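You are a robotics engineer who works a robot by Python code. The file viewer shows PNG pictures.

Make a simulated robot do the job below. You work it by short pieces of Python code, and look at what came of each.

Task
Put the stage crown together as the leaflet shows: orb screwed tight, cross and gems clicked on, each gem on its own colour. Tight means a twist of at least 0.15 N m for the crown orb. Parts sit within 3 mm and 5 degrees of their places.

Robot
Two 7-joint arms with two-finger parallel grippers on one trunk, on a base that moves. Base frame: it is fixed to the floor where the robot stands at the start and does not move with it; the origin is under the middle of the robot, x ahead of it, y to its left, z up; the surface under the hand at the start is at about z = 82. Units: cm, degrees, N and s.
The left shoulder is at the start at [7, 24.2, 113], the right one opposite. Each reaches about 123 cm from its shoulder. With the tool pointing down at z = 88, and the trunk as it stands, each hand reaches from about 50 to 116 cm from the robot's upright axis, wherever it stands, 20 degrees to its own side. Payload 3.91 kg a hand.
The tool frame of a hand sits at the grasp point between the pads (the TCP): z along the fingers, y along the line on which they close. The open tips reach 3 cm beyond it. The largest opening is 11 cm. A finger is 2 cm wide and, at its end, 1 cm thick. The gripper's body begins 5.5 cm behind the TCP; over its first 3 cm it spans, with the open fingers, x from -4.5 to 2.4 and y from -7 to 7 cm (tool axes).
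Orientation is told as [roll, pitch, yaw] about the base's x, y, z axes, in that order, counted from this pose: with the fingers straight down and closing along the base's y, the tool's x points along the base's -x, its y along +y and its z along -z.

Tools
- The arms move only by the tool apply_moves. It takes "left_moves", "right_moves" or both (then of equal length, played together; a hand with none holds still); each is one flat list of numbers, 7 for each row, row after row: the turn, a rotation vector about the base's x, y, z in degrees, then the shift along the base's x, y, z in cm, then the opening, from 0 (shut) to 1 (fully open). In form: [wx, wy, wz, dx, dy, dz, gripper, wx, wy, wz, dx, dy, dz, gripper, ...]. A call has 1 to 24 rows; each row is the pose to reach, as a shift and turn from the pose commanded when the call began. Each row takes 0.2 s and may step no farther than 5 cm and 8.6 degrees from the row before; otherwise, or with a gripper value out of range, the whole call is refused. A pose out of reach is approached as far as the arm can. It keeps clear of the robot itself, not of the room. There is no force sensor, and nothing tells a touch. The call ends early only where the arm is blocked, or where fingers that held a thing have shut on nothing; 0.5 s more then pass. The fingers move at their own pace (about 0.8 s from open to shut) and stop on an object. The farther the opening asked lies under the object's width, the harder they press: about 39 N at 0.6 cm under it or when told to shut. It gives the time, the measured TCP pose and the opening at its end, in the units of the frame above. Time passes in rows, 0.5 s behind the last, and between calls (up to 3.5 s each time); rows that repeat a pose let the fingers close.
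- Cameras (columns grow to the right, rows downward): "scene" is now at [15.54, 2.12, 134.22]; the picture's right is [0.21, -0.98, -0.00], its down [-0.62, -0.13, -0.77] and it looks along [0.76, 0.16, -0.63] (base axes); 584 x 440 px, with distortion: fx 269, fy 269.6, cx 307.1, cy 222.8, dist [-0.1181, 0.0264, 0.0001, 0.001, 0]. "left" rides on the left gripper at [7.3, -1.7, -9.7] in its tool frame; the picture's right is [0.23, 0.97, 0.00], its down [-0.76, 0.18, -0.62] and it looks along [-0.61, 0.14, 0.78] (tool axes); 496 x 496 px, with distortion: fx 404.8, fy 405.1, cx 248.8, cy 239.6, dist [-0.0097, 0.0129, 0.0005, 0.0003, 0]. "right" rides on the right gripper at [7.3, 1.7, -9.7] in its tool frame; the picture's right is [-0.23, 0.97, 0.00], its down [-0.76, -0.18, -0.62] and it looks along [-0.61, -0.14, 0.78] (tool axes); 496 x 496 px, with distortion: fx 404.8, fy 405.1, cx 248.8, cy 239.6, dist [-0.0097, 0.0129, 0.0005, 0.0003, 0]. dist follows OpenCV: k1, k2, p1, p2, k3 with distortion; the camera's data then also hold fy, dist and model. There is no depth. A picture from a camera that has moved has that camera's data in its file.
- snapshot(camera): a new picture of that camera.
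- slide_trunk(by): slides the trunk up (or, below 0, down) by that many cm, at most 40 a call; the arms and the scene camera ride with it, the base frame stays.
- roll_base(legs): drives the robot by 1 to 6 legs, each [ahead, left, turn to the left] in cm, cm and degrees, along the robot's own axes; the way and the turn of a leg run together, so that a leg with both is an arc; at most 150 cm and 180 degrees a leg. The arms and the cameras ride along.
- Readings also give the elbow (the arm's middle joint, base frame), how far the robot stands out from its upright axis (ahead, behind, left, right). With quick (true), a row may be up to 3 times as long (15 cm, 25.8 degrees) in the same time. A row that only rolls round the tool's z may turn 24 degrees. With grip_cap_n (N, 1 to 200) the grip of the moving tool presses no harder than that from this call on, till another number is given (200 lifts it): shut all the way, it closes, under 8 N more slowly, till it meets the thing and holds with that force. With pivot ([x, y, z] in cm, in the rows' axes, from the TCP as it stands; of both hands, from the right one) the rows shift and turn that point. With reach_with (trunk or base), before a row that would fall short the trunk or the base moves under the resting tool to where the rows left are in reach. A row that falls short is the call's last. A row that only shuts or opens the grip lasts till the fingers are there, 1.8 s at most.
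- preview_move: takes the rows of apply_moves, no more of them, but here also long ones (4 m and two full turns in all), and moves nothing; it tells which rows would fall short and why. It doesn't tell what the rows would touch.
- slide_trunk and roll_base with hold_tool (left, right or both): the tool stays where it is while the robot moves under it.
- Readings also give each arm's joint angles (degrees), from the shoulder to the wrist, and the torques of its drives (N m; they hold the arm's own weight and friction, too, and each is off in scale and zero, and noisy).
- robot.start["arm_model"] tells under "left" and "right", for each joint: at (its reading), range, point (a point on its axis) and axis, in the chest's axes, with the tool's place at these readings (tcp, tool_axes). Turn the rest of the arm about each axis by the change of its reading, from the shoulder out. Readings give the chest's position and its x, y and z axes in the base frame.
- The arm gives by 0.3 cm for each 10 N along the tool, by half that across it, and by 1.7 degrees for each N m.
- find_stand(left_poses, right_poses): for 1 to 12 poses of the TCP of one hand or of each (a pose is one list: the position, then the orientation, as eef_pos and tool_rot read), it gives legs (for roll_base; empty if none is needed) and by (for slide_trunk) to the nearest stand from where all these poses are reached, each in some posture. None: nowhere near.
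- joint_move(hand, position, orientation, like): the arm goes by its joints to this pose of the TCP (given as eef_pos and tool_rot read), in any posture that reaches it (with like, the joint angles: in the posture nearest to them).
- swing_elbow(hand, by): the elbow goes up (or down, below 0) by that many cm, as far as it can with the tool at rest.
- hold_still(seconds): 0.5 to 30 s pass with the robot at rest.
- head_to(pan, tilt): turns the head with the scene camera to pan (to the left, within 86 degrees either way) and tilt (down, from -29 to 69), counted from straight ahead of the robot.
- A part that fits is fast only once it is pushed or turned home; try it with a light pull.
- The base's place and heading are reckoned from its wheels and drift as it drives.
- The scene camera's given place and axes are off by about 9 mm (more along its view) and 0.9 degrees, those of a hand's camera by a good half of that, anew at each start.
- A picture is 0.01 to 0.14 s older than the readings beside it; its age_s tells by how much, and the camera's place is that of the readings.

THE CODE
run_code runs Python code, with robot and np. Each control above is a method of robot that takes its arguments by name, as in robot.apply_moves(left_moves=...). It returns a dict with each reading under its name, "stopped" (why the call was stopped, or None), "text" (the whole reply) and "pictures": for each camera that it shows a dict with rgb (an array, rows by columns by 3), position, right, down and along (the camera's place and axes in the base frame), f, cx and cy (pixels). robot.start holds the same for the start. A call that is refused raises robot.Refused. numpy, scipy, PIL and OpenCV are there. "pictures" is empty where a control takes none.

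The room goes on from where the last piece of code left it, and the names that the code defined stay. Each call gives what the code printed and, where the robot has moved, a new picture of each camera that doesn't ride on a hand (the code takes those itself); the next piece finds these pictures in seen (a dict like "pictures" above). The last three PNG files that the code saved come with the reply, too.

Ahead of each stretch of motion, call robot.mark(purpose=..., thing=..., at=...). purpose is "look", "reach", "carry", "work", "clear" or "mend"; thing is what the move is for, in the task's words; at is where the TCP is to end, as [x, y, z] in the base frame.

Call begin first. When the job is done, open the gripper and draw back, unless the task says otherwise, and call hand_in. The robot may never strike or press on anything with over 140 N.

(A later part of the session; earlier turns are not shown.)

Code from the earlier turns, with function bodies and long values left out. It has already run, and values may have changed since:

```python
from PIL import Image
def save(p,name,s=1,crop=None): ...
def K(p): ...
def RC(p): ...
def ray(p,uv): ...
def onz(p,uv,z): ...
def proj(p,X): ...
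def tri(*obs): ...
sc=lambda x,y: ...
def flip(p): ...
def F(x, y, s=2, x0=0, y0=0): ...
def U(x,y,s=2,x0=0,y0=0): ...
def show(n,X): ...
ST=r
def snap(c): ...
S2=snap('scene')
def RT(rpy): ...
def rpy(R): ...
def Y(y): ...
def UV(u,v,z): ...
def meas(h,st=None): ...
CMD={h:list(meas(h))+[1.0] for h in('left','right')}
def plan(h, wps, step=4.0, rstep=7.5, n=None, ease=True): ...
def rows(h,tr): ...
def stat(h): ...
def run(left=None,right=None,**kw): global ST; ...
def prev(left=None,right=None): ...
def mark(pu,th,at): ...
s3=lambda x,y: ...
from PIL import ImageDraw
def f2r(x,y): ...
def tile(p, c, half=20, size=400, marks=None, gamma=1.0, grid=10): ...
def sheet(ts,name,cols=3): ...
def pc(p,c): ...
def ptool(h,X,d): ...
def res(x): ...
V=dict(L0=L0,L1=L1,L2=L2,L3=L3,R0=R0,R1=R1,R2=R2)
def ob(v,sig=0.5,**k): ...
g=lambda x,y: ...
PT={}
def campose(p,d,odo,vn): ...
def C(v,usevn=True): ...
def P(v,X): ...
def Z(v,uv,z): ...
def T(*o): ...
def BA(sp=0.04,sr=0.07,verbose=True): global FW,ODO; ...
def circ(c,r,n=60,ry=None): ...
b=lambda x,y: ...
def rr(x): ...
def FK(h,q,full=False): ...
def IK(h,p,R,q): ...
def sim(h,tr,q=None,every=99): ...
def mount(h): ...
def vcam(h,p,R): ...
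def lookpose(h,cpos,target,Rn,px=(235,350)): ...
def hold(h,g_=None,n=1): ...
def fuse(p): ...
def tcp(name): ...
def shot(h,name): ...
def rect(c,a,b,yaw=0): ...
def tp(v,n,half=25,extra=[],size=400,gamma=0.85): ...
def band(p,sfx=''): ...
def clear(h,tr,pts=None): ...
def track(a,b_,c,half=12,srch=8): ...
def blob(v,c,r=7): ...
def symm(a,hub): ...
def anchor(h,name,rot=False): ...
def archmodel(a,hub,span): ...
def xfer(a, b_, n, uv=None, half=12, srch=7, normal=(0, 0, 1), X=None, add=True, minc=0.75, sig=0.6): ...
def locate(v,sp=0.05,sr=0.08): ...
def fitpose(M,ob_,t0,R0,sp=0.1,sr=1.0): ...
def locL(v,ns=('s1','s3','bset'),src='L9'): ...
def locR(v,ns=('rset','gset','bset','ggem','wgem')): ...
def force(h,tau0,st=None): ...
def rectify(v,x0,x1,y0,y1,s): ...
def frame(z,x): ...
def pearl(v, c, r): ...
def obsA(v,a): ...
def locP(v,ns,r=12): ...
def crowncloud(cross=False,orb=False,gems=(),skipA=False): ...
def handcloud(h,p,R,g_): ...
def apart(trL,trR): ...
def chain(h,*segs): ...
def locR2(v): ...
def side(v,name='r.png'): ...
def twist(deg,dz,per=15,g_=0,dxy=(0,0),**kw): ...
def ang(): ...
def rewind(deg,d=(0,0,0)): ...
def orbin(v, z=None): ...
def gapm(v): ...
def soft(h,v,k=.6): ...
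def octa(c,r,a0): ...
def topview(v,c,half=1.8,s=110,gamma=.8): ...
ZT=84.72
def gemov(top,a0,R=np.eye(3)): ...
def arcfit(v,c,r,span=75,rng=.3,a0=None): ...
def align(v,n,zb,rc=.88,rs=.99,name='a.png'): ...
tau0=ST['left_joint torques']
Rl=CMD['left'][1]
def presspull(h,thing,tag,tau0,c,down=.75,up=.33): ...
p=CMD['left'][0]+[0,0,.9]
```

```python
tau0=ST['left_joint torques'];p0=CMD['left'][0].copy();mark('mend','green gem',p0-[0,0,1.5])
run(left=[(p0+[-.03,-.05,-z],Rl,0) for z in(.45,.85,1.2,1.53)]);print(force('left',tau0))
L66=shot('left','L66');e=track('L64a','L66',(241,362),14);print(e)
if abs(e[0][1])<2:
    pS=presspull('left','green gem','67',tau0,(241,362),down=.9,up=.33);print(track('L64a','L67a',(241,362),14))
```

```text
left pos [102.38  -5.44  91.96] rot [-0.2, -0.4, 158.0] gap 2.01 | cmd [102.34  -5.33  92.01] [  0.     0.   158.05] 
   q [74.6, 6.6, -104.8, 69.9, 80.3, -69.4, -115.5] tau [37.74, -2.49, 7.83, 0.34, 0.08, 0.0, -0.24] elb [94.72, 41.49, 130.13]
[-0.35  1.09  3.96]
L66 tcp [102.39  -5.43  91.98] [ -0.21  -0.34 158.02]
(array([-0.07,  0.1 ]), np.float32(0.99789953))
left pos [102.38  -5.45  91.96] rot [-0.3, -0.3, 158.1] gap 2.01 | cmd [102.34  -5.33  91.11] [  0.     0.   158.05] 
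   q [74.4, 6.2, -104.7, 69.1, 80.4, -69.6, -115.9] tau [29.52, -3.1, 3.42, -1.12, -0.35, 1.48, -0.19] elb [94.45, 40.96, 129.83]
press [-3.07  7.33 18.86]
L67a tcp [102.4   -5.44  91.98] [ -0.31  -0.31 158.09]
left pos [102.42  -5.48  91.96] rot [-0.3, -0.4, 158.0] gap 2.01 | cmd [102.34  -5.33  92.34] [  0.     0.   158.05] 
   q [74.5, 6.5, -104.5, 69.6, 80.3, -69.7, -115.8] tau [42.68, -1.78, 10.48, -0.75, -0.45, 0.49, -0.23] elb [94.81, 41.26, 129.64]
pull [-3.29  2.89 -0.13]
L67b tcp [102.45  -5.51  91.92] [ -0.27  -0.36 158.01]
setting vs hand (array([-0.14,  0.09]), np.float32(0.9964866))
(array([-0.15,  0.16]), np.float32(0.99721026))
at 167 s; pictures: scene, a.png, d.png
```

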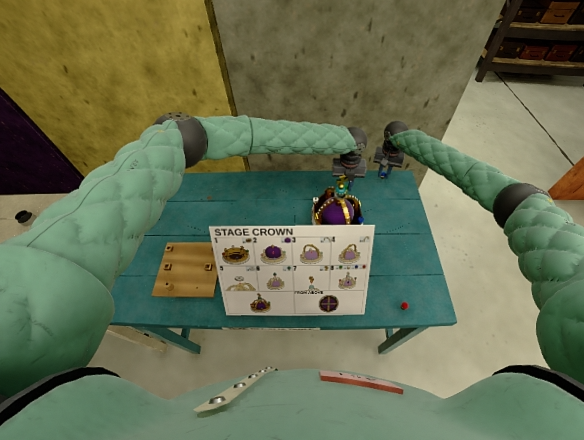

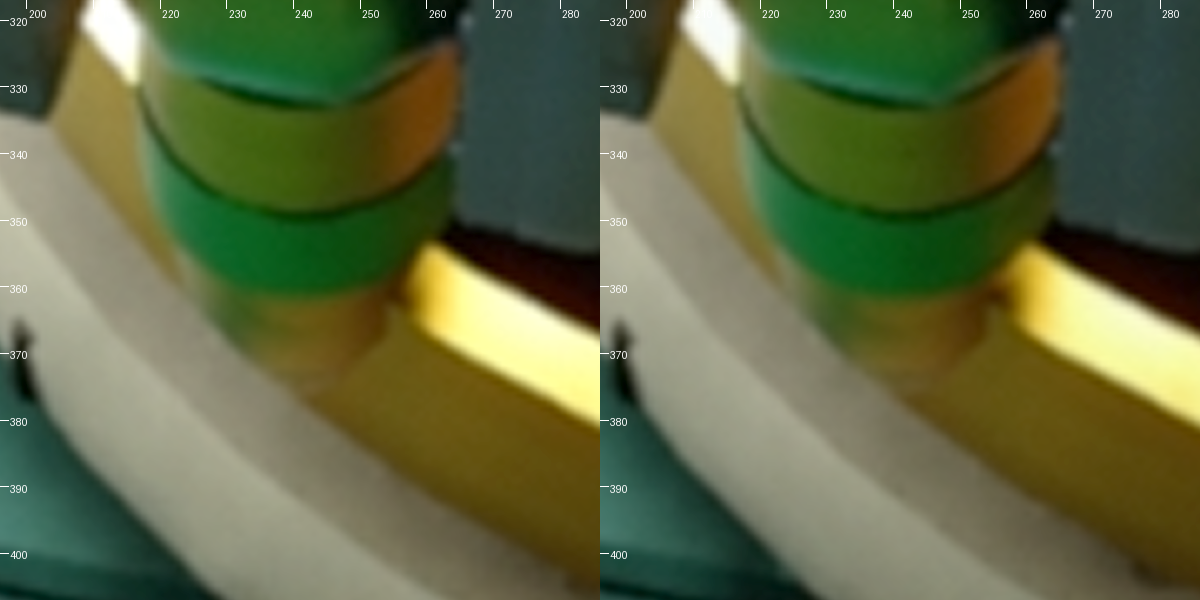

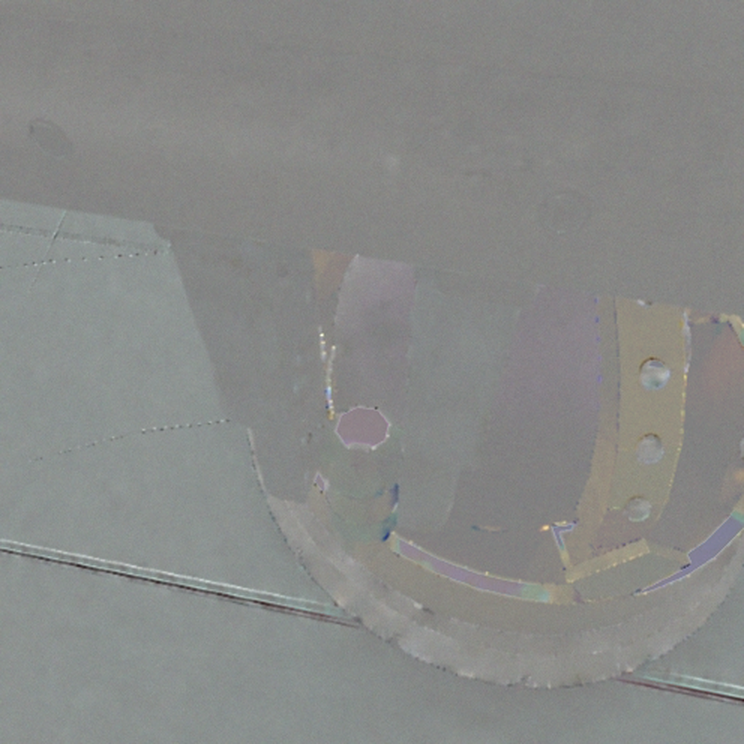

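```python
p=pS.copy();mark('clear','green gem',p+[3,-1,4])
run(left=[(p,Rl,0),(p,Rl,.38)])
L68=shot('left','L68');tile(L68,(241,325),70,700,gamma=.8).save('a.png')
CR=crowncloud(True,True)[:-1];CG=crowncloud(True,True,'g')[:-1]
wg=np.array([92.37,19.54,ZT])
tr=plan('left',[(p+[.3,-.1,3.2],None,None),(np.array([107.5,-3,97.5]),Y(-195),None),(np.array([108,8,97.5]),Y(-170),None),(np.array([99,18,95]),Y(-150),.42),(wg+[0,0,6],Y(-147.5),None)],step=3.5)
m=clear('left',tr+[(wg+[0,0,1.1],Y(-147.5),.42)]);m2=clear('left',tr[1:],CG)
mark('reach','white gem',wg+[0,0,1.1])
if m.min()>2 and m2[1:].min()>1.5 and m2[0]>.5:
    run(left=tr);L69=shot('left','L69');save(flip(L69),'l.png',2)
    def gemov(top,a0): return [top+octa([0,0,0],.6,a0),top+octa([0,0,-.8],1.15,a0),top+circ([0,0,-2.68],.87)]
    sheet([tp('L69',wg-[0,0,1],40,gemov(wg,10),600),tile(L69,P('L69',wg-[0,0,1])[0].round(),40,600)],'b.png',2)
```

```text
left pos [102.36  -5.48  91.77] rot [0.3, -0.5, 158.0] gap 4.22 | cmd [102.34  -5.33  92.01] [  0.     0.   158.05] 
   q [74.3, 6.8, -104.4, 69.9, 80.2, -69.3, -115.8] tau [39.86, -1.64, 8.94, 1.23, 0.15, -0.03, -0.17] elb [94.59, 41.2, 129.72]
L68 tcp [102.36  -5.52  91.76] [  0.26  -0.46 157.93]
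left clear fingers/body/cam/wrist/fore/upper [13.13  4.84 14.04  5.86  1.52 14.34] q [  69.   31. -109.  101.   64.  -66.  -49.]
left clear fingers/body/cam/wrist/fore/upper [ 2.    4.54 14.57  8.04  7.93 38.45] q [  72.   33. -107.  105.   66.  -69.  -49.]
at 168 s; pictures: scene, a.png
```

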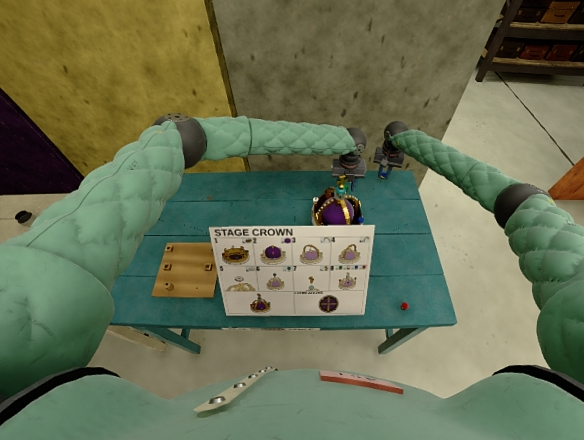

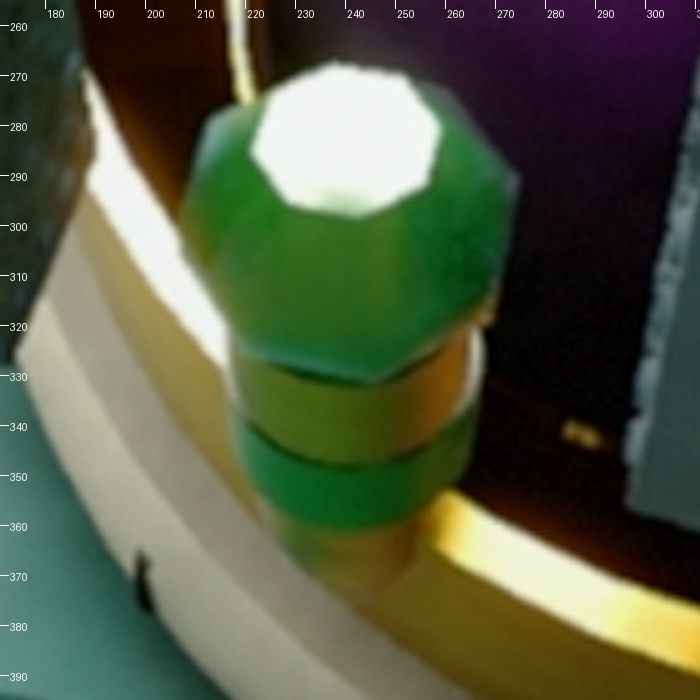

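```python
S=snap('scene')
for q in[(363,407),(859,403)]:show('top',onz(S2,s3(*q),108.3))
for q in[(412,674),(826,672)]:show('bot',onz(S2,s3(*q),82.2))
show('lfB',PT['lfB']);show('lfc',Z('L49',(412,269.5),82.1))
im=Image.fromarray(S['rgb']).resize((1752,1320),Image.LANCZOS);d=ImageDraw.Draw(im)
for h in('left','right'):
    J=FK(h,ST[h+'_joint angles'],True)[2];a,b_=J[3],J[5]
    X=a+np.linspace(0,1,10)[:,None]*(b_-a);n=np.cross(b_-a,a-S['position']);n/=np.linalg.norm(n)
    for r_ in(-5,5):d.line([tuple(q*3+1) for q in proj(S,X+n*r_)],fill='red')
im.crop((0,200,1752,900)).save('a.png')
```

```text
top [ 87.18  41.57 108.3 ] uv 68.7 67.8 None
top [ 73.83   1.95 108.3 ] uv 69.1 26.1 None
bot [72.92 46.53 82.2 ] uv 53.6 67.8 None
bot [59.45  6.7  82.2 ] uv 53.9 25.8 None
lfB [91.81 39.86 82.22] uv 73.6 67.7 None
lfc [73.38 45.99 82.1 ] uv 54.2 67.5 None
at 168 s; pictures: a.png
```

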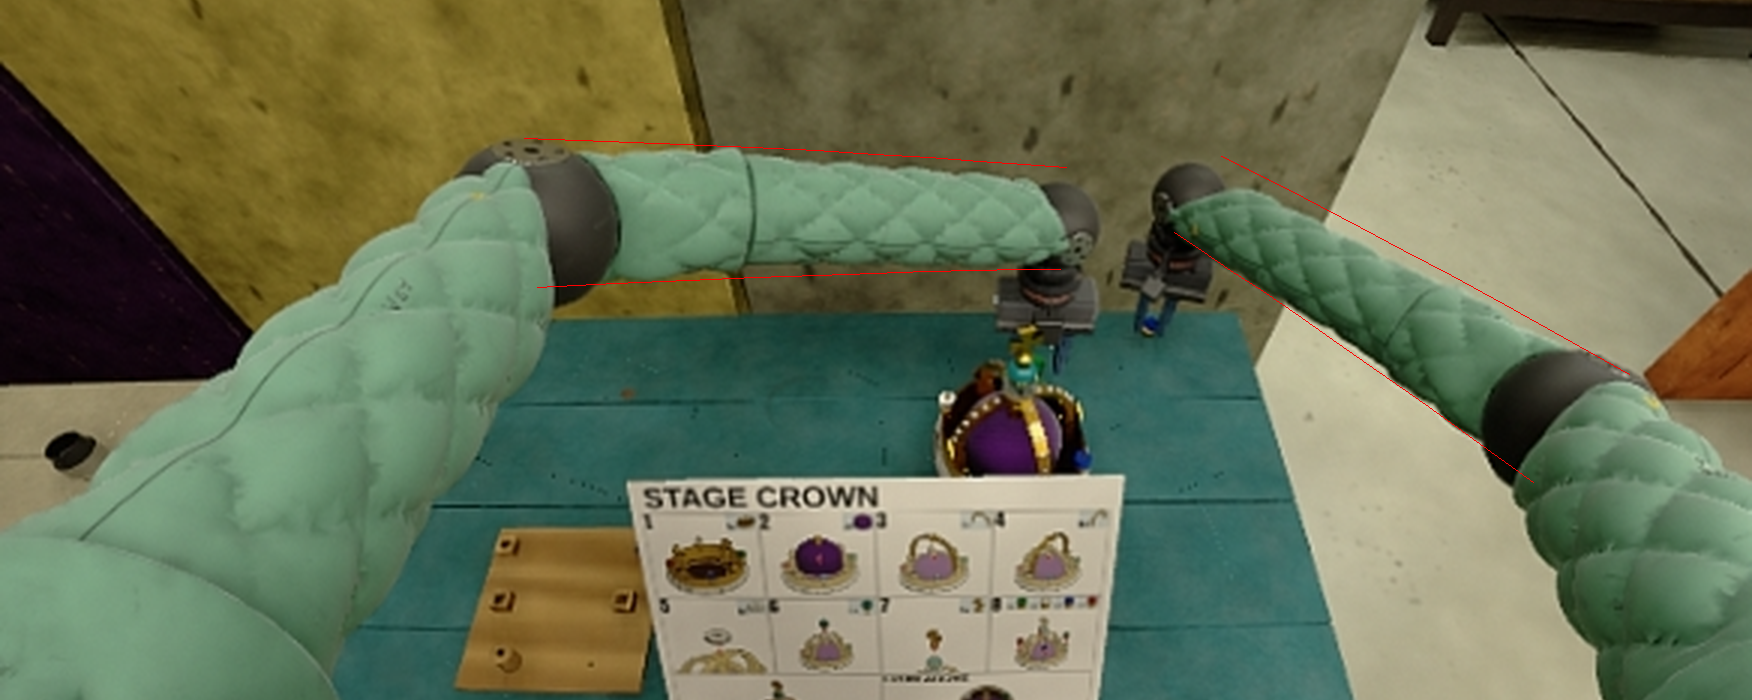

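```python
run(left=tr);L69=shot('left','L69');save(flip(L69),'l.png',2)
def gemov(top,a0): return [top+octa([0,0,0],.6,a0),top+octa([0,0,-.8],1.15,a0),top+circ([0,0,-2.68],.87)]
sheet([tp('L69',wg-[0,0,1],40,gemov(wg,10),600),tile(L69,P('L69',wg-[0,0,1])[0].round(),40,600)],'b.png',2)
clear('left',[(wg+[0,0,1.1],Y(-147.5),.42)])
```

```text
left pos [92.31 19.82 90.84] rot [0.2, -0.3, -147.4] gap 4.49 | cmd [92.37 19.54 90.72] [   0.     0.  -147.5] 
   q [72.1, 33.1, -107.7, 106.7, 65.9, -68.7, -47.5] tau [32.19, 6.17, 9.29, 3.9, 0.26, -0.15, -0.25] elb [95.69, 66.71, 130.09]
L69 tcp [92.25 19.85 90.82] [   0.13   -0.29 -147.45]
L69 [92.37 19.54 83.72] [234.73 364.48]
left clear fingers/body/cam/wrist/fore/upper [15.64  7.36 16.42  6.36  1.58 21.19] q [  69.   31. -109.  101.   64.  -66.  -49.]
at 171 s; pictures: scene, l.png, b.png
```

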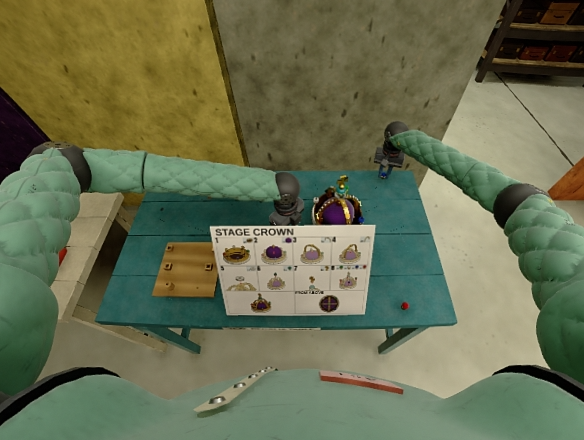

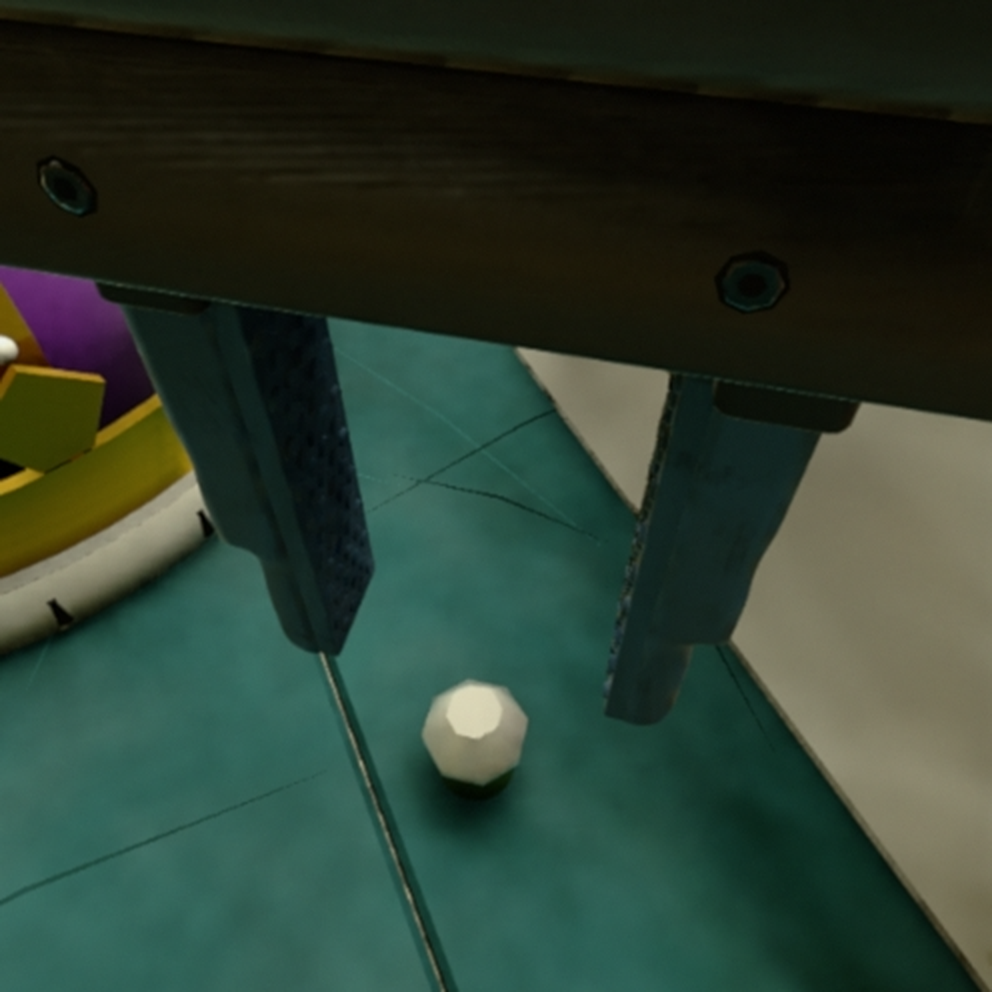

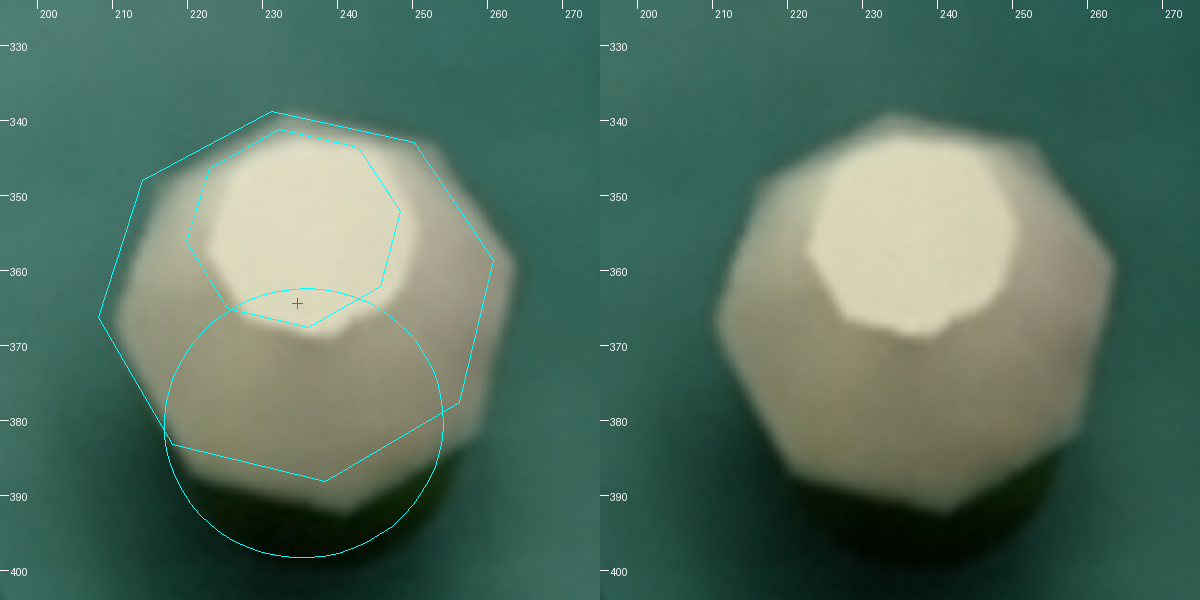

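```python
wg2=Z('L69',(236.7,355.3),ZT);print(wg2);soft('left','L69',.7)
pg=wg2+[0,0,1.1]
run(left=plan('left',[(pg+[0,0,2.5],None,None),(pg,None,None)],step=2))
L70=shot('left','L70');t,R=tcp('L70');print(R.T@(wg2-t))
sheet([tp('L70',wg2-[0,0,1],50,gemov(wg2,10),600),tile(L70,P('L70',wg2-[0,0,1])[0].round(),50,600)],'b.png',2)
```

```text
[92.33 19.65 84.72]
left pos [92.31 19.31 85.82] rot [0.2, -0.4, -147.4] gap 4.49 | cmd [92.33 19.65 85.82] [   0.     0.  -147.5] 
   q [68.7, 31.3, -108.4, 102.2, 63.5, -66.1, -48.6] tau [32.23, 4.6, 8.59, 4.42, 0.16, -0.08, -0.26] elb [94.86, 65.1, 126.84]
L70 tcp [92.32 19.32 85.69] [   0.11   -0.37 -147.45]
[ 0.19 -0.27  0.97]
L70 [92.33 19.65 83.72] [246.81 308.96]
at 173 s; pictures: scene, b.png
```

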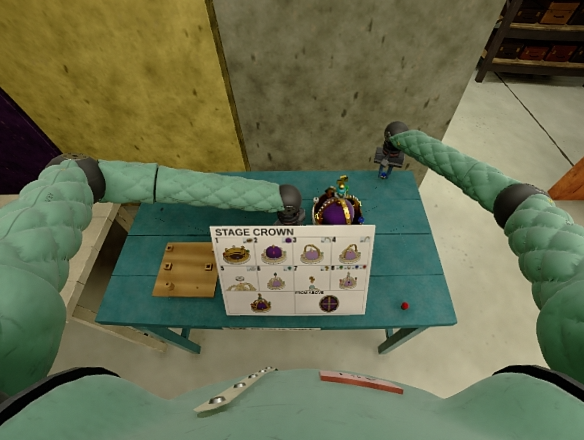

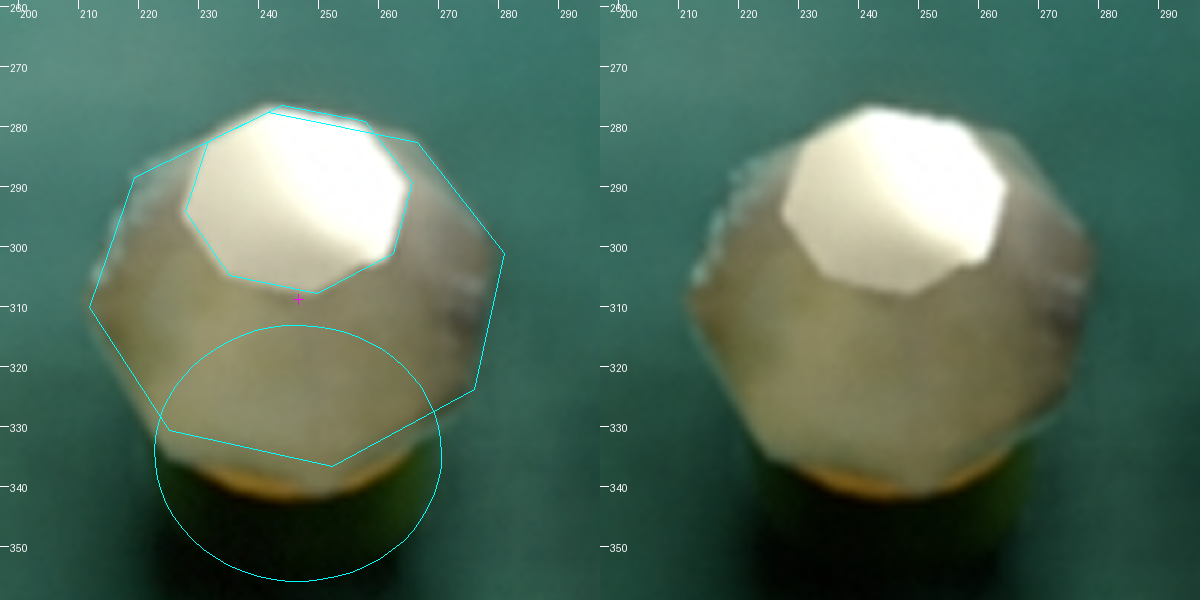

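```python
p=CMD['left'][0]+R@[.14,-.19,0];Rl=CMD['left'][1]
run(left=[(p,Rl,.42),(p,Rl,0)])
L71=shot('left','L71');zb=tcp('L71')[0][2]-82.02;print(zb)
if 1.7<ST['left_finger_gap']<2.4:
    p0=CMD['left'][0].copy();pe=PT['wset']+[0,0,zb+.8+.7]
    tr=plan('left',[(p0+[.3,-.1,3],None,None),(np.array([98.5,14,94]),Y(-153),None),(pe+[.3,1.8,1.5],Y(-156.95),None),(pe,None,None)],step=3.3)
    m=clear('left',tr+[(pe-[0,0,.9],tr[-1][1],0)],CG);clear('left',tr)
    mark('carry','white gem',pe-[0,0,1.5])
    if m[1:].min()>1.5:
        run(left=tr)
        L72=shot('left','L72');save(flip(L72),'l.png',2);cg,cs=align('L72','wset',zb,.87,.94)
```

```text
left pos [92.27 19.49 85.75] rot [0.1, -0.4, -147.4] gap 2.0 | cmd [92.35 19.88 85.82] [   0.     0.  -147.5] 
   q [68.7, 31.4, -108.4, 102.2, 63.5, -66.1, -48.6] tau [32.21, 6.04, 8.57, 4.3, 0.23, -0.14, -0.26] elb [94.79, 65.25, 126.68]
L71 tcp [92.32 19.55 85.68] [   0.08   -0.39 -147.47]
3.6603634599292008
left clear fingers/body/cam/wrist/fore/upper [ 0.36  2.33 13.17  4.37  4.36 47.15] q [  74.   19. -104.   84.   76.  -69.  -69.]
left clear fingers/body/cam/wrist/fore/upper [15.74  5.86 15.18  5.93  2.39 17.48] q [  74.   19. -104.   84.   76.  -70.  -68.]
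left pos [102.4    6.09  93.06] rot [0.0, -0.1, -156.9] gap 2.0 | cmd [102.23   6.46  93.3 ] [   0.      0.   -156.95] 
   q [74.9, 19.6, -104.1, 85.2, 76.1, -69.8, -67.6] tau [38.25, 1.15, 10.05, 1.81, 0.14, -0.09, -0.19] elb [97.04, 53.16, 130.81]
L72 tcp [102.45   6.11  93.04] [  -0.04   -0.07 -156.9 ]
collar [102.56   6.15  89.38] [0.12 0.01 3.66] setting [102.38   6.29  88.14] [ 0.15 -0.17  0.  ] need [-0.18  0.14 -1.24] 4.62 2.38
at 176 s; pictures: scene, l.png, a.png
```

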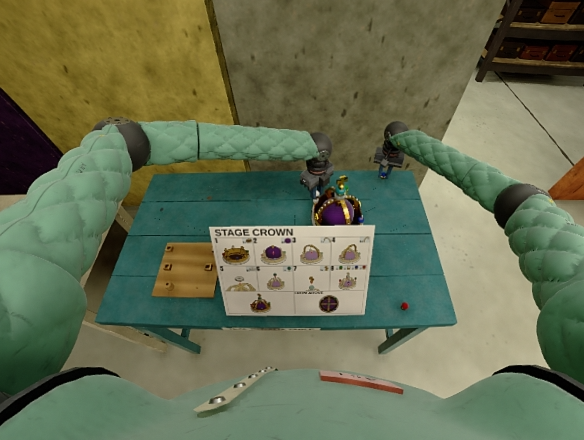

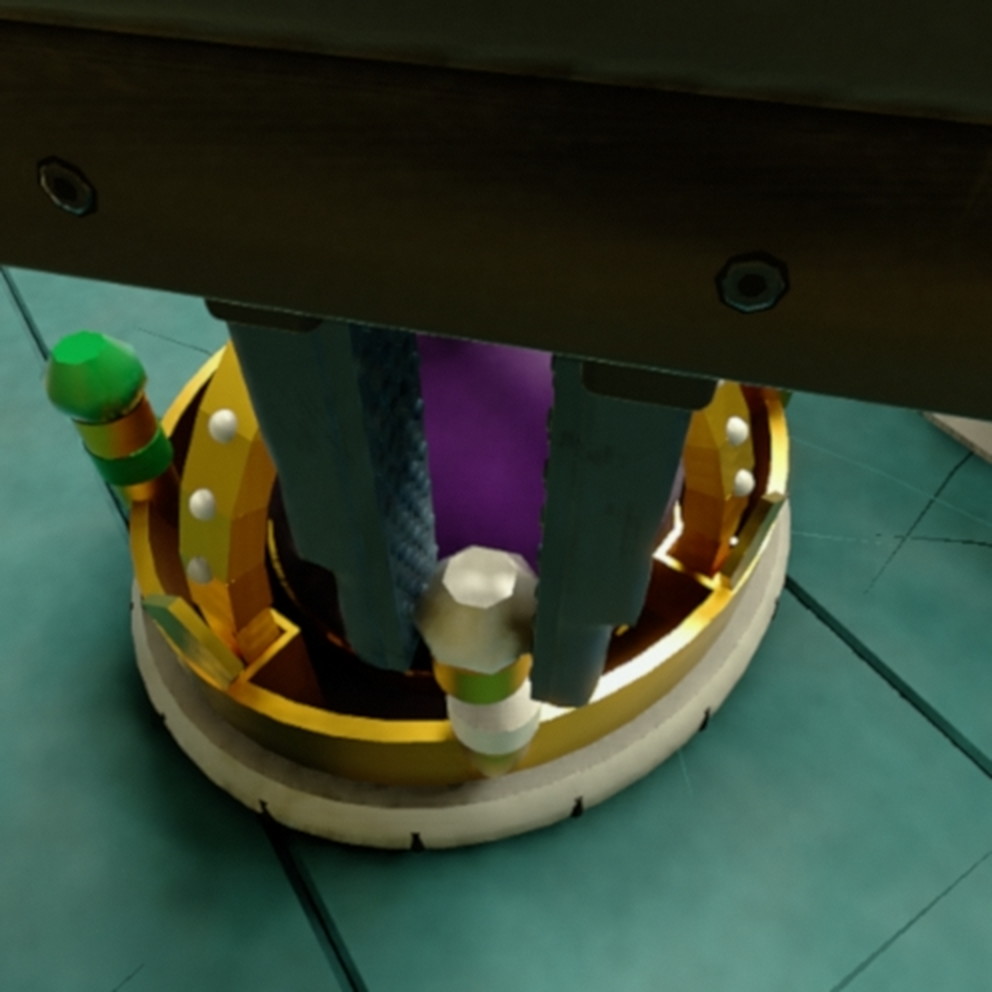

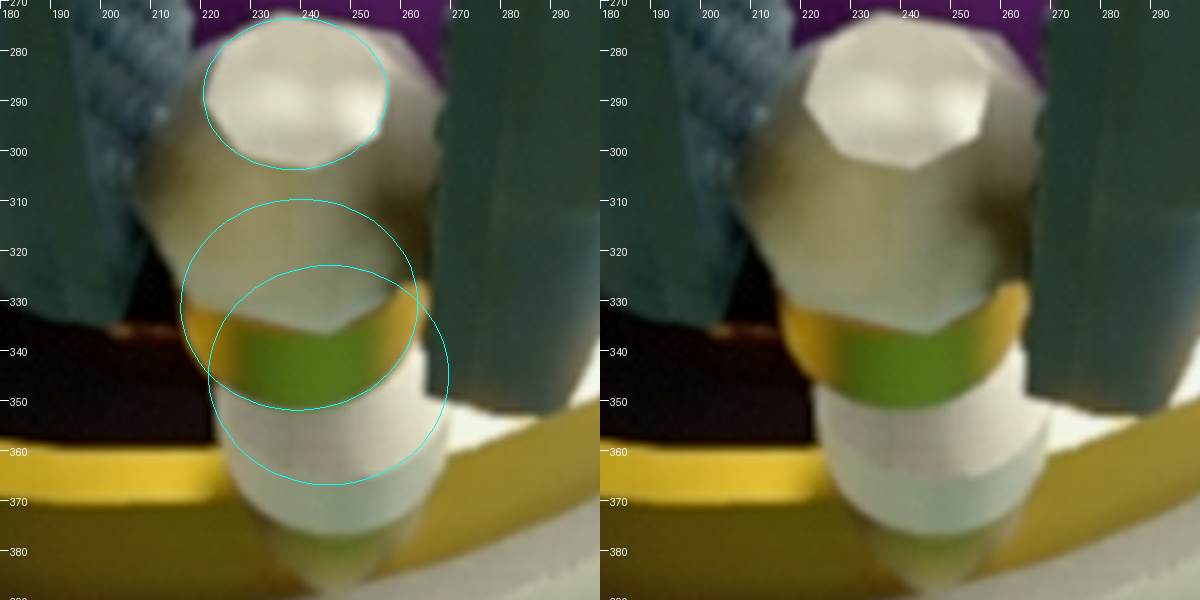

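```python
t,R=tcp('L66');c66=arcfit('L66',t+R@[0,0,3.8],.87,70,.2)[0]
for hh in(1.1,1.2,1.3):c,s_=arcfit('L66',c66-[0,0,hh],.92,70,.12);print(hh,R.T@(c-c66),s_)
c,s_=arcfit('L72',cs-[0,0,1.2],.92,70,.2);print(c-cg,s_)
need=(c-cg)*[1,1,0]
if np.linalg.norm(need-[-.24,.145,0])<.1:
    tau0=ST['left_joint torques'];p0=CMD['left'][0].copy();Rl=CMD['left'][1]
    run(left=[(p0+need*.9-[0,0,z],Rl,0) for z in(.1,.3)]);print(force('left',tau0))
    L73=shot('left','L73')
    def align2(v,c0,zb,name='a.png'):
        t,R=tcp(v);cg,s1=arcfit(v,t+R@[0,0,zb],.87,70,.24);cs,s2=arcfit(v,np.r_[c0[:2],88.13-1.2],.92,70,.24)
        print('collar',cg,R.T@(cg-t),'setting',cs,'need',cs+[0,0,1.2]-cg,round(s1,2),round(s2,2))
        c=P(v,cg)[0].round();sheet([tile(V[v],c,60,600,[P(v,circ(cg,.87)),P(v,circ(cs,.92)),P(v,circ(cs+[0,0,1.2],.92)),P(v,circ(cg+[0,0,2.68],.58))],gamma=.8),tile(V[v],c,60,600,gamma=.8)],name,2);return cg,cs+[0,0,1.2]
    cg,cs=align2('L73',c,zb)
```

```text
1.1 [-0.03  0.01  1.1 ] 3.296282736205046
1.2 [-0.08  0.02  1.2 ] 3.292131158595122
1.3 [-0.12  0.03  1.3 ] 3.284170690553673
[-0.27  0.13 -2.44] 3.9815893580208894
left pos [102.07   6.13  92.84] rot [0.0, -0.1, -156.9] gap 2.0 | cmd [101.98   6.57  93.  ] [   0.      0.   -156.95] 
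   q [74.7, 19.6, -104.2, 85.4, 75.8, -69.7, -67.4] tau [38.54, 1.24, 9.98, 1.52, 0.12, -0.1, -0.16] elb [96.88, 53.22, 130.75]
[-0.31 -0.06  0.04]
L73 tcp [102.11   6.23  92.85] [  -0.05   -0.11 -156.94]
collar [102.19   6.29  89.19] [ 0.11 -0.02  3.66] setting [102.23   6.28  86.93] need [ 0.04 -0.01 -1.06] 3.72 4.0
at 176 s; pictures: scene, a.png
```

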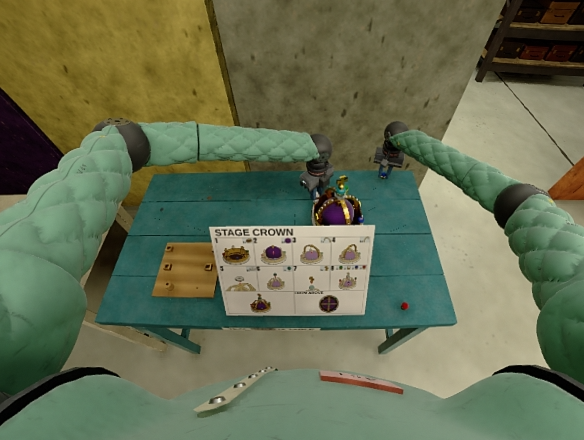

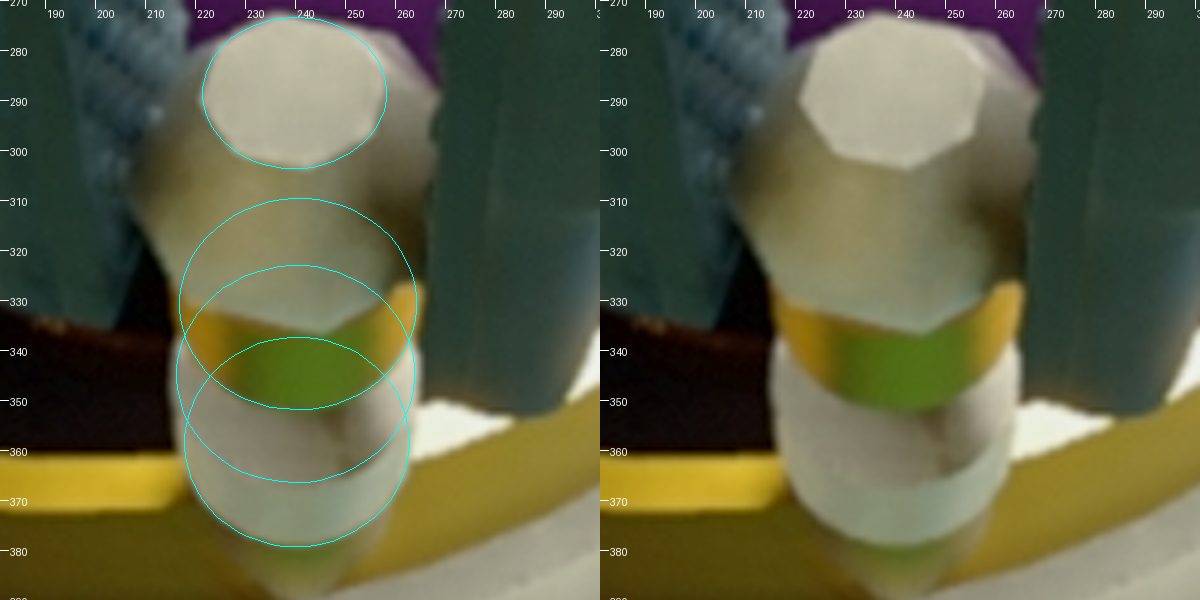

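```python
p0=CMD['left'][0].copy()
run(left=[(p0+[.08,.01,-z],Rl,0) for z in(.25,.55,.85,1.15)]);f=force('left',tau0);print(f)
L74=shot('left','L74');cg,cs=align2('L74',cs,zb,'b.png')
if cg[2]<88.3:
    pS=presspull('left','white gem','75',tau0,(240,365),down=.85,up=.33)
```

```text
left pos [102.17   6.26  91.91] rot [0.0, -0.2, -156.9] gap 2.0 | cmd [102.06   6.58  91.85] [   0.      0.   -156.95] 
   q [74.0, 19.4, -104.2, 84.6, 75.4, -69.2, -67.8] tau [35.91, -0.04, 8.48, 1.88, 0.29, 0.01, -0.18] elb [96.93, 53.4, 129.86]
[0.72 0.7  3.32]
L74 tcp [102.18   6.32  91.85] [  -0.09   -0.14 -156.86]
collar [102.31   6.43  88.19] [ 0.17 -0.05  3.66] setting [102.2    6.33  86.93] need [-0.11 -0.1  -0.06] 4.53 3.98
left pos [102.17   6.25  91.91] rot [0.0, -0.1, -156.9] gap 2.0 | cmd [102.06   6.58  91.  ] [   0.      0.   -156.95] 
   q [73.8, 19.2, -104.1, 84.0, 75.5, -69.3, -68.1] tau [26.4, -0.34, 2.71, 0.27, 0.05, 1.0, -0.23] elb [96.9, 52.86, 129.92]
press [-0.7   4.89 19.07]
L75a tcp [102.18   6.31  91.84] [  -0.11   -0.07 -156.87]
left pos [102.17   6.25  91.9 ] rot [0.0, -0.1, -156.9] gap 2.0 | cmd [102.06   6.58  92.18] [   0.      0.   -156.95] 
   q [73.9, 19.4, -104.0, 84.7, 75.3, -69.5, -67.8] tau [38.99, -2.82, 10.65, 3.08, 0.47, 0.36, -0.23] elb [96.72, 53.2, 129.87]
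pull [ 1.74  2.49 -0.73]
L75b tcp [102.18   6.31  91.84] [  -0.12   -0.08 -156.87]
setting vs hand (array([-0.03, -0.01]), np.float32(0.9980139))
at 179 s; pictures: scene, b.png, a.png, d.png
```

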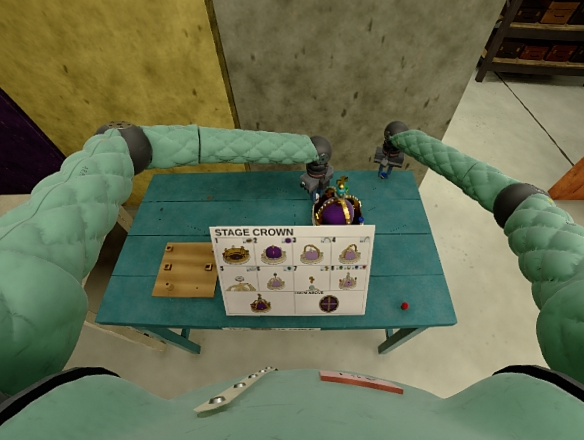

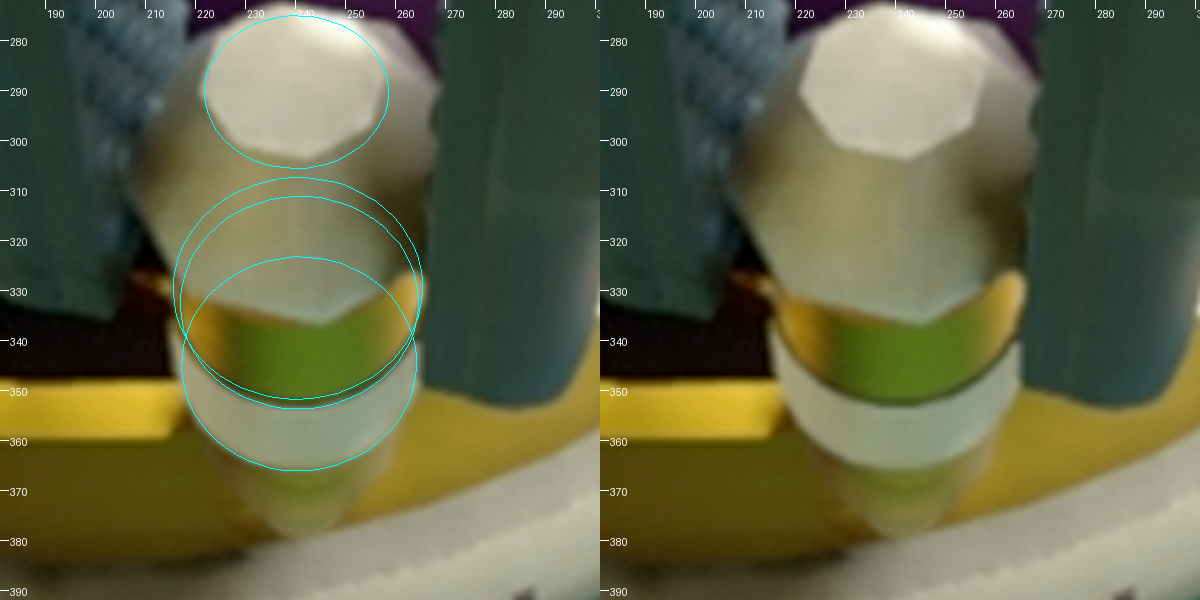

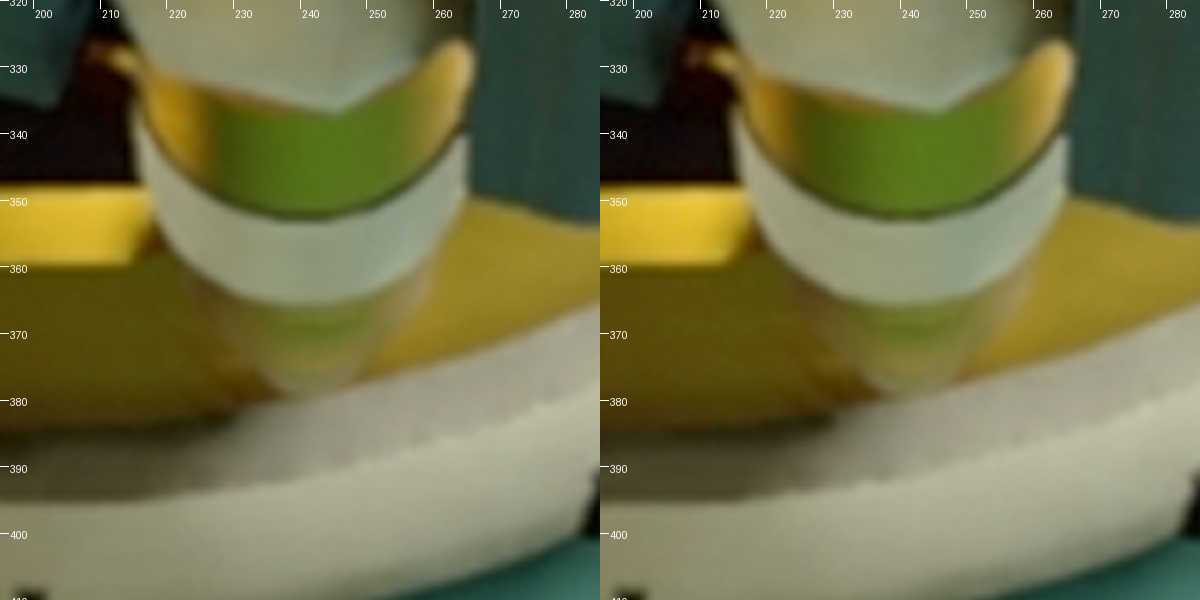

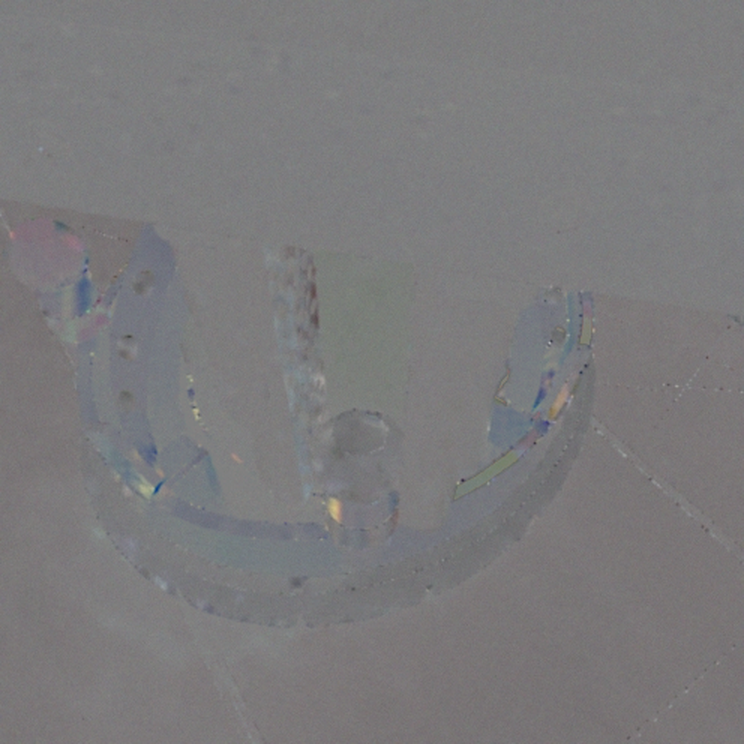

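```python
p=CMD['left'][0].copy();mark('work','white gem',p+[0,0,.5])
run(left=[(p,Rl,0)]*2+[(p+[0,0,z],Rl,0) for z in(.2,.45)],grip_cap_n=1);print(force('left',tau0))
L76=shot('left','L76')
print('setting',track('L75a','L76',(240,368),10,12),'gem top',track('L75a','L76',(239,295),14,12))
sheet([tile(V[v],(240,330),60,600,gamma=.8) for v in('L75a','L76')],'a.png',2)
```

```text
left pos [102.1    6.24  92.33] rot [-0.1, -0.2, -156.8] gap 2.11 | cmd [102.06   6.58  92.63] [   0.      0.   -156.95] 
   q [74.1, 19.6, -103.8, 85.2, 75.4, -69.8, -67.4] tau [40.01, 0.09, 12.24, 2.25, 0.22, 0.14, -0.31] elb [97.13, 53.62, 130.36]
[ 0.2   1.13 -3.  ]
L76 tcp [102.16   6.36  92.25] [  -0.14   -0.15 -156.82]
setting (array([-0.77,  6.05]), np.float32(0.9870244)) gem top (array([-0.11,  9.12]), np.float32(0.97696275))
at 180 s; pictures: scene, a.png
```

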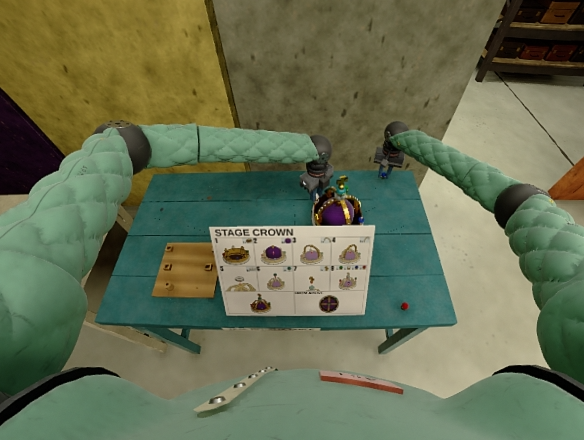

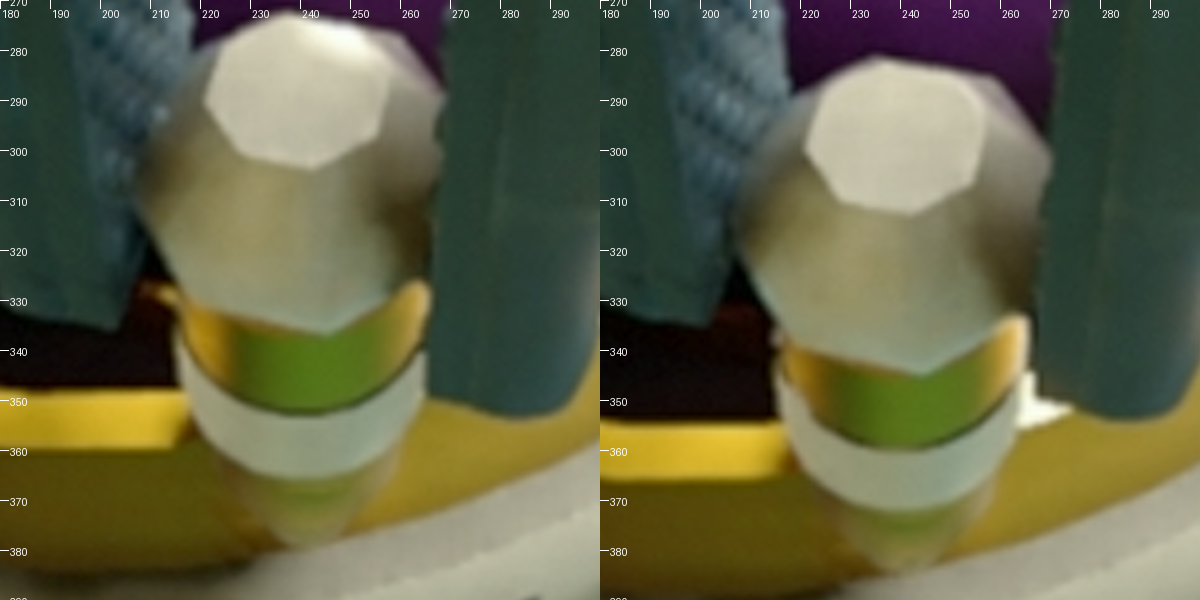

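```python
V['S9']=snap('scene');Image.fromarray(V['S9']['rgb']).resize((1168,880),Image.BICUBIC).save('s.png')
```

```text
at 180 s; pictures: s.png
```

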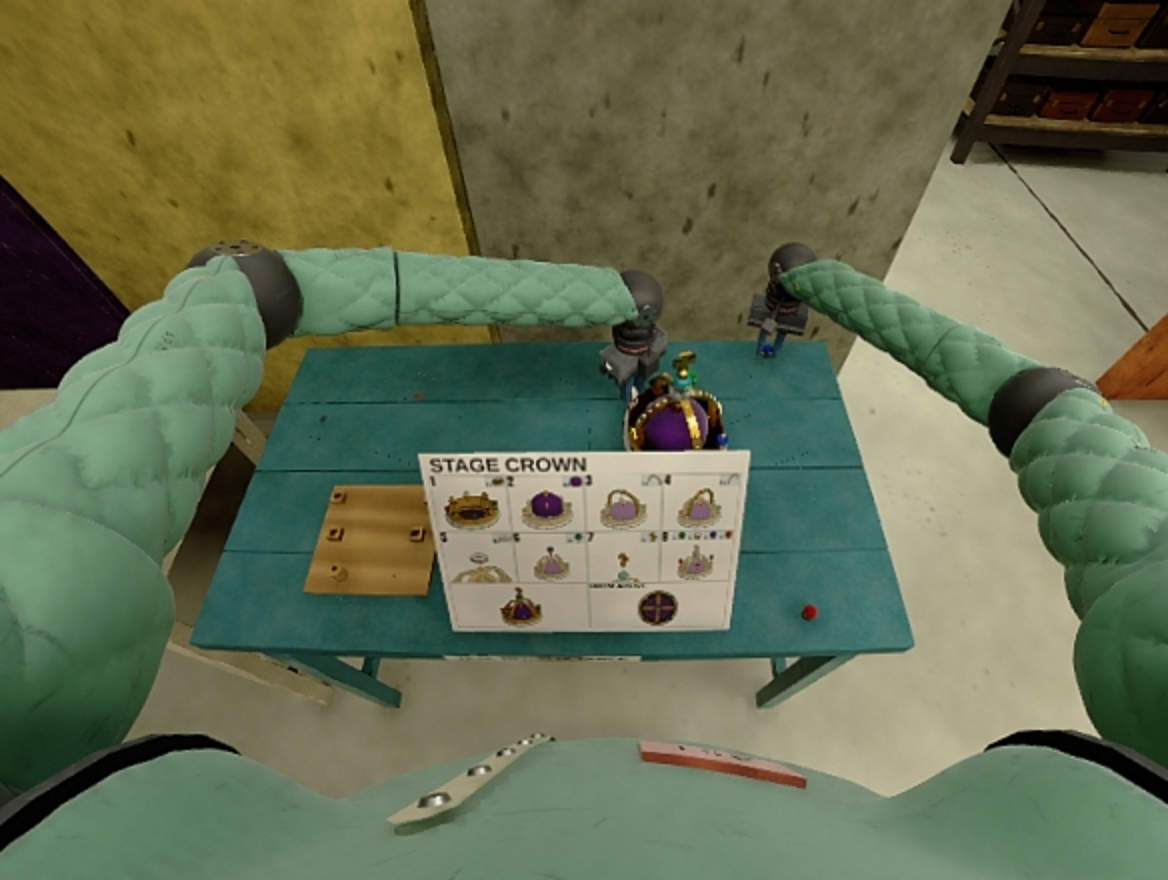

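```python
CG=crowncloud(True,True,'gw')[:-1]
pl=CMD['left'][0].copy()
trL=hold('left',.38,1)
sv=list(CMD['left']);CMD['left']=list(trL[-1])
trL+=plan('left',[(pl+[0.1,.1,3.3],None,None),(pl+[3,3.5,6.5],None,None),((110,20,103),Y(-135),.5)]);CMD['left']=sv
pr=CMD['right'][0].copy();zb=3.69;Rr=Y(23.05)
bs=np.array([88.76,-5.44,88.13]);hov=bs+[0,0,zb+1.6]
trR=plan('right',[(pr+[-.3,0,3.5],None,None),((98,-22,93),Y(-8),None),((88.6,-11,94.8),Y(20),None),(hov+[-.1,-.5,.7],Rr,None),(hov,Rr,None)])
print(len(trL),len(trR))
clear('left',trL[2:],crowncloud(True,True,'g')[:-1]);clear('left',trL);clear('right',trR,CG);clear('right',trR);apart(trL,trR);prev(left=trL,right=trR);sim('right',trR,every=3)
```

```text
8 11
left clear fingers/body/cam/wrist/fore/upper [ 2.91  4.08 14.55  8.63  8.62 49.97] q [  80.   34. -100.   92.   80.  -74.  -55.]
left clear fingers/body/cam/wrist/fore/upper [23.02 17.07 27.38 19.4  11.55 17.18] q [  80.   34. -100.   92.   80.  -74.  -55.]
right clear fingers/body/cam/wrist/fore/upper [ 1.38  2.53 12.93  5.1   5.09 37.73] q [  54.   45.  -79.  105. -119.   82. -163.]
right clear fingers/body/cam/wrist/fore/upper [17.38  9.98  8.75 11.11  9.04 24.24] q [  54.   45.  -79.  105. -119.   82. -163.]
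hands apart [17. 17. 17. 18. 20. 22. 25. 27. 25. 23. 22.]
every row is in reach
every row is in reach
2 [  57.   37.  -71.   68. -114.   79. -146.] 0.0 elbow [ 56. -31. 122.] wrist [105. -25. 110.]
5 [  55.   46.  -74.   89. -114.   80. -156.] 0.0 elbow [ 49. -36. 123.] wrist [ 95. -20. 113.]
8 [  54.   48.  -78.  104. -117.   81. -165.] 0.0 elbow [ 47. -37. 123.] wrist [ 89. -11. 114.]
10 [  54.   45.  -79.  105. -119.   82. -163.] 0.0 elbow [ 49. -35. 121.] wrist [ 89.  -5. 112.]
at 180 s; pictures: scene
```

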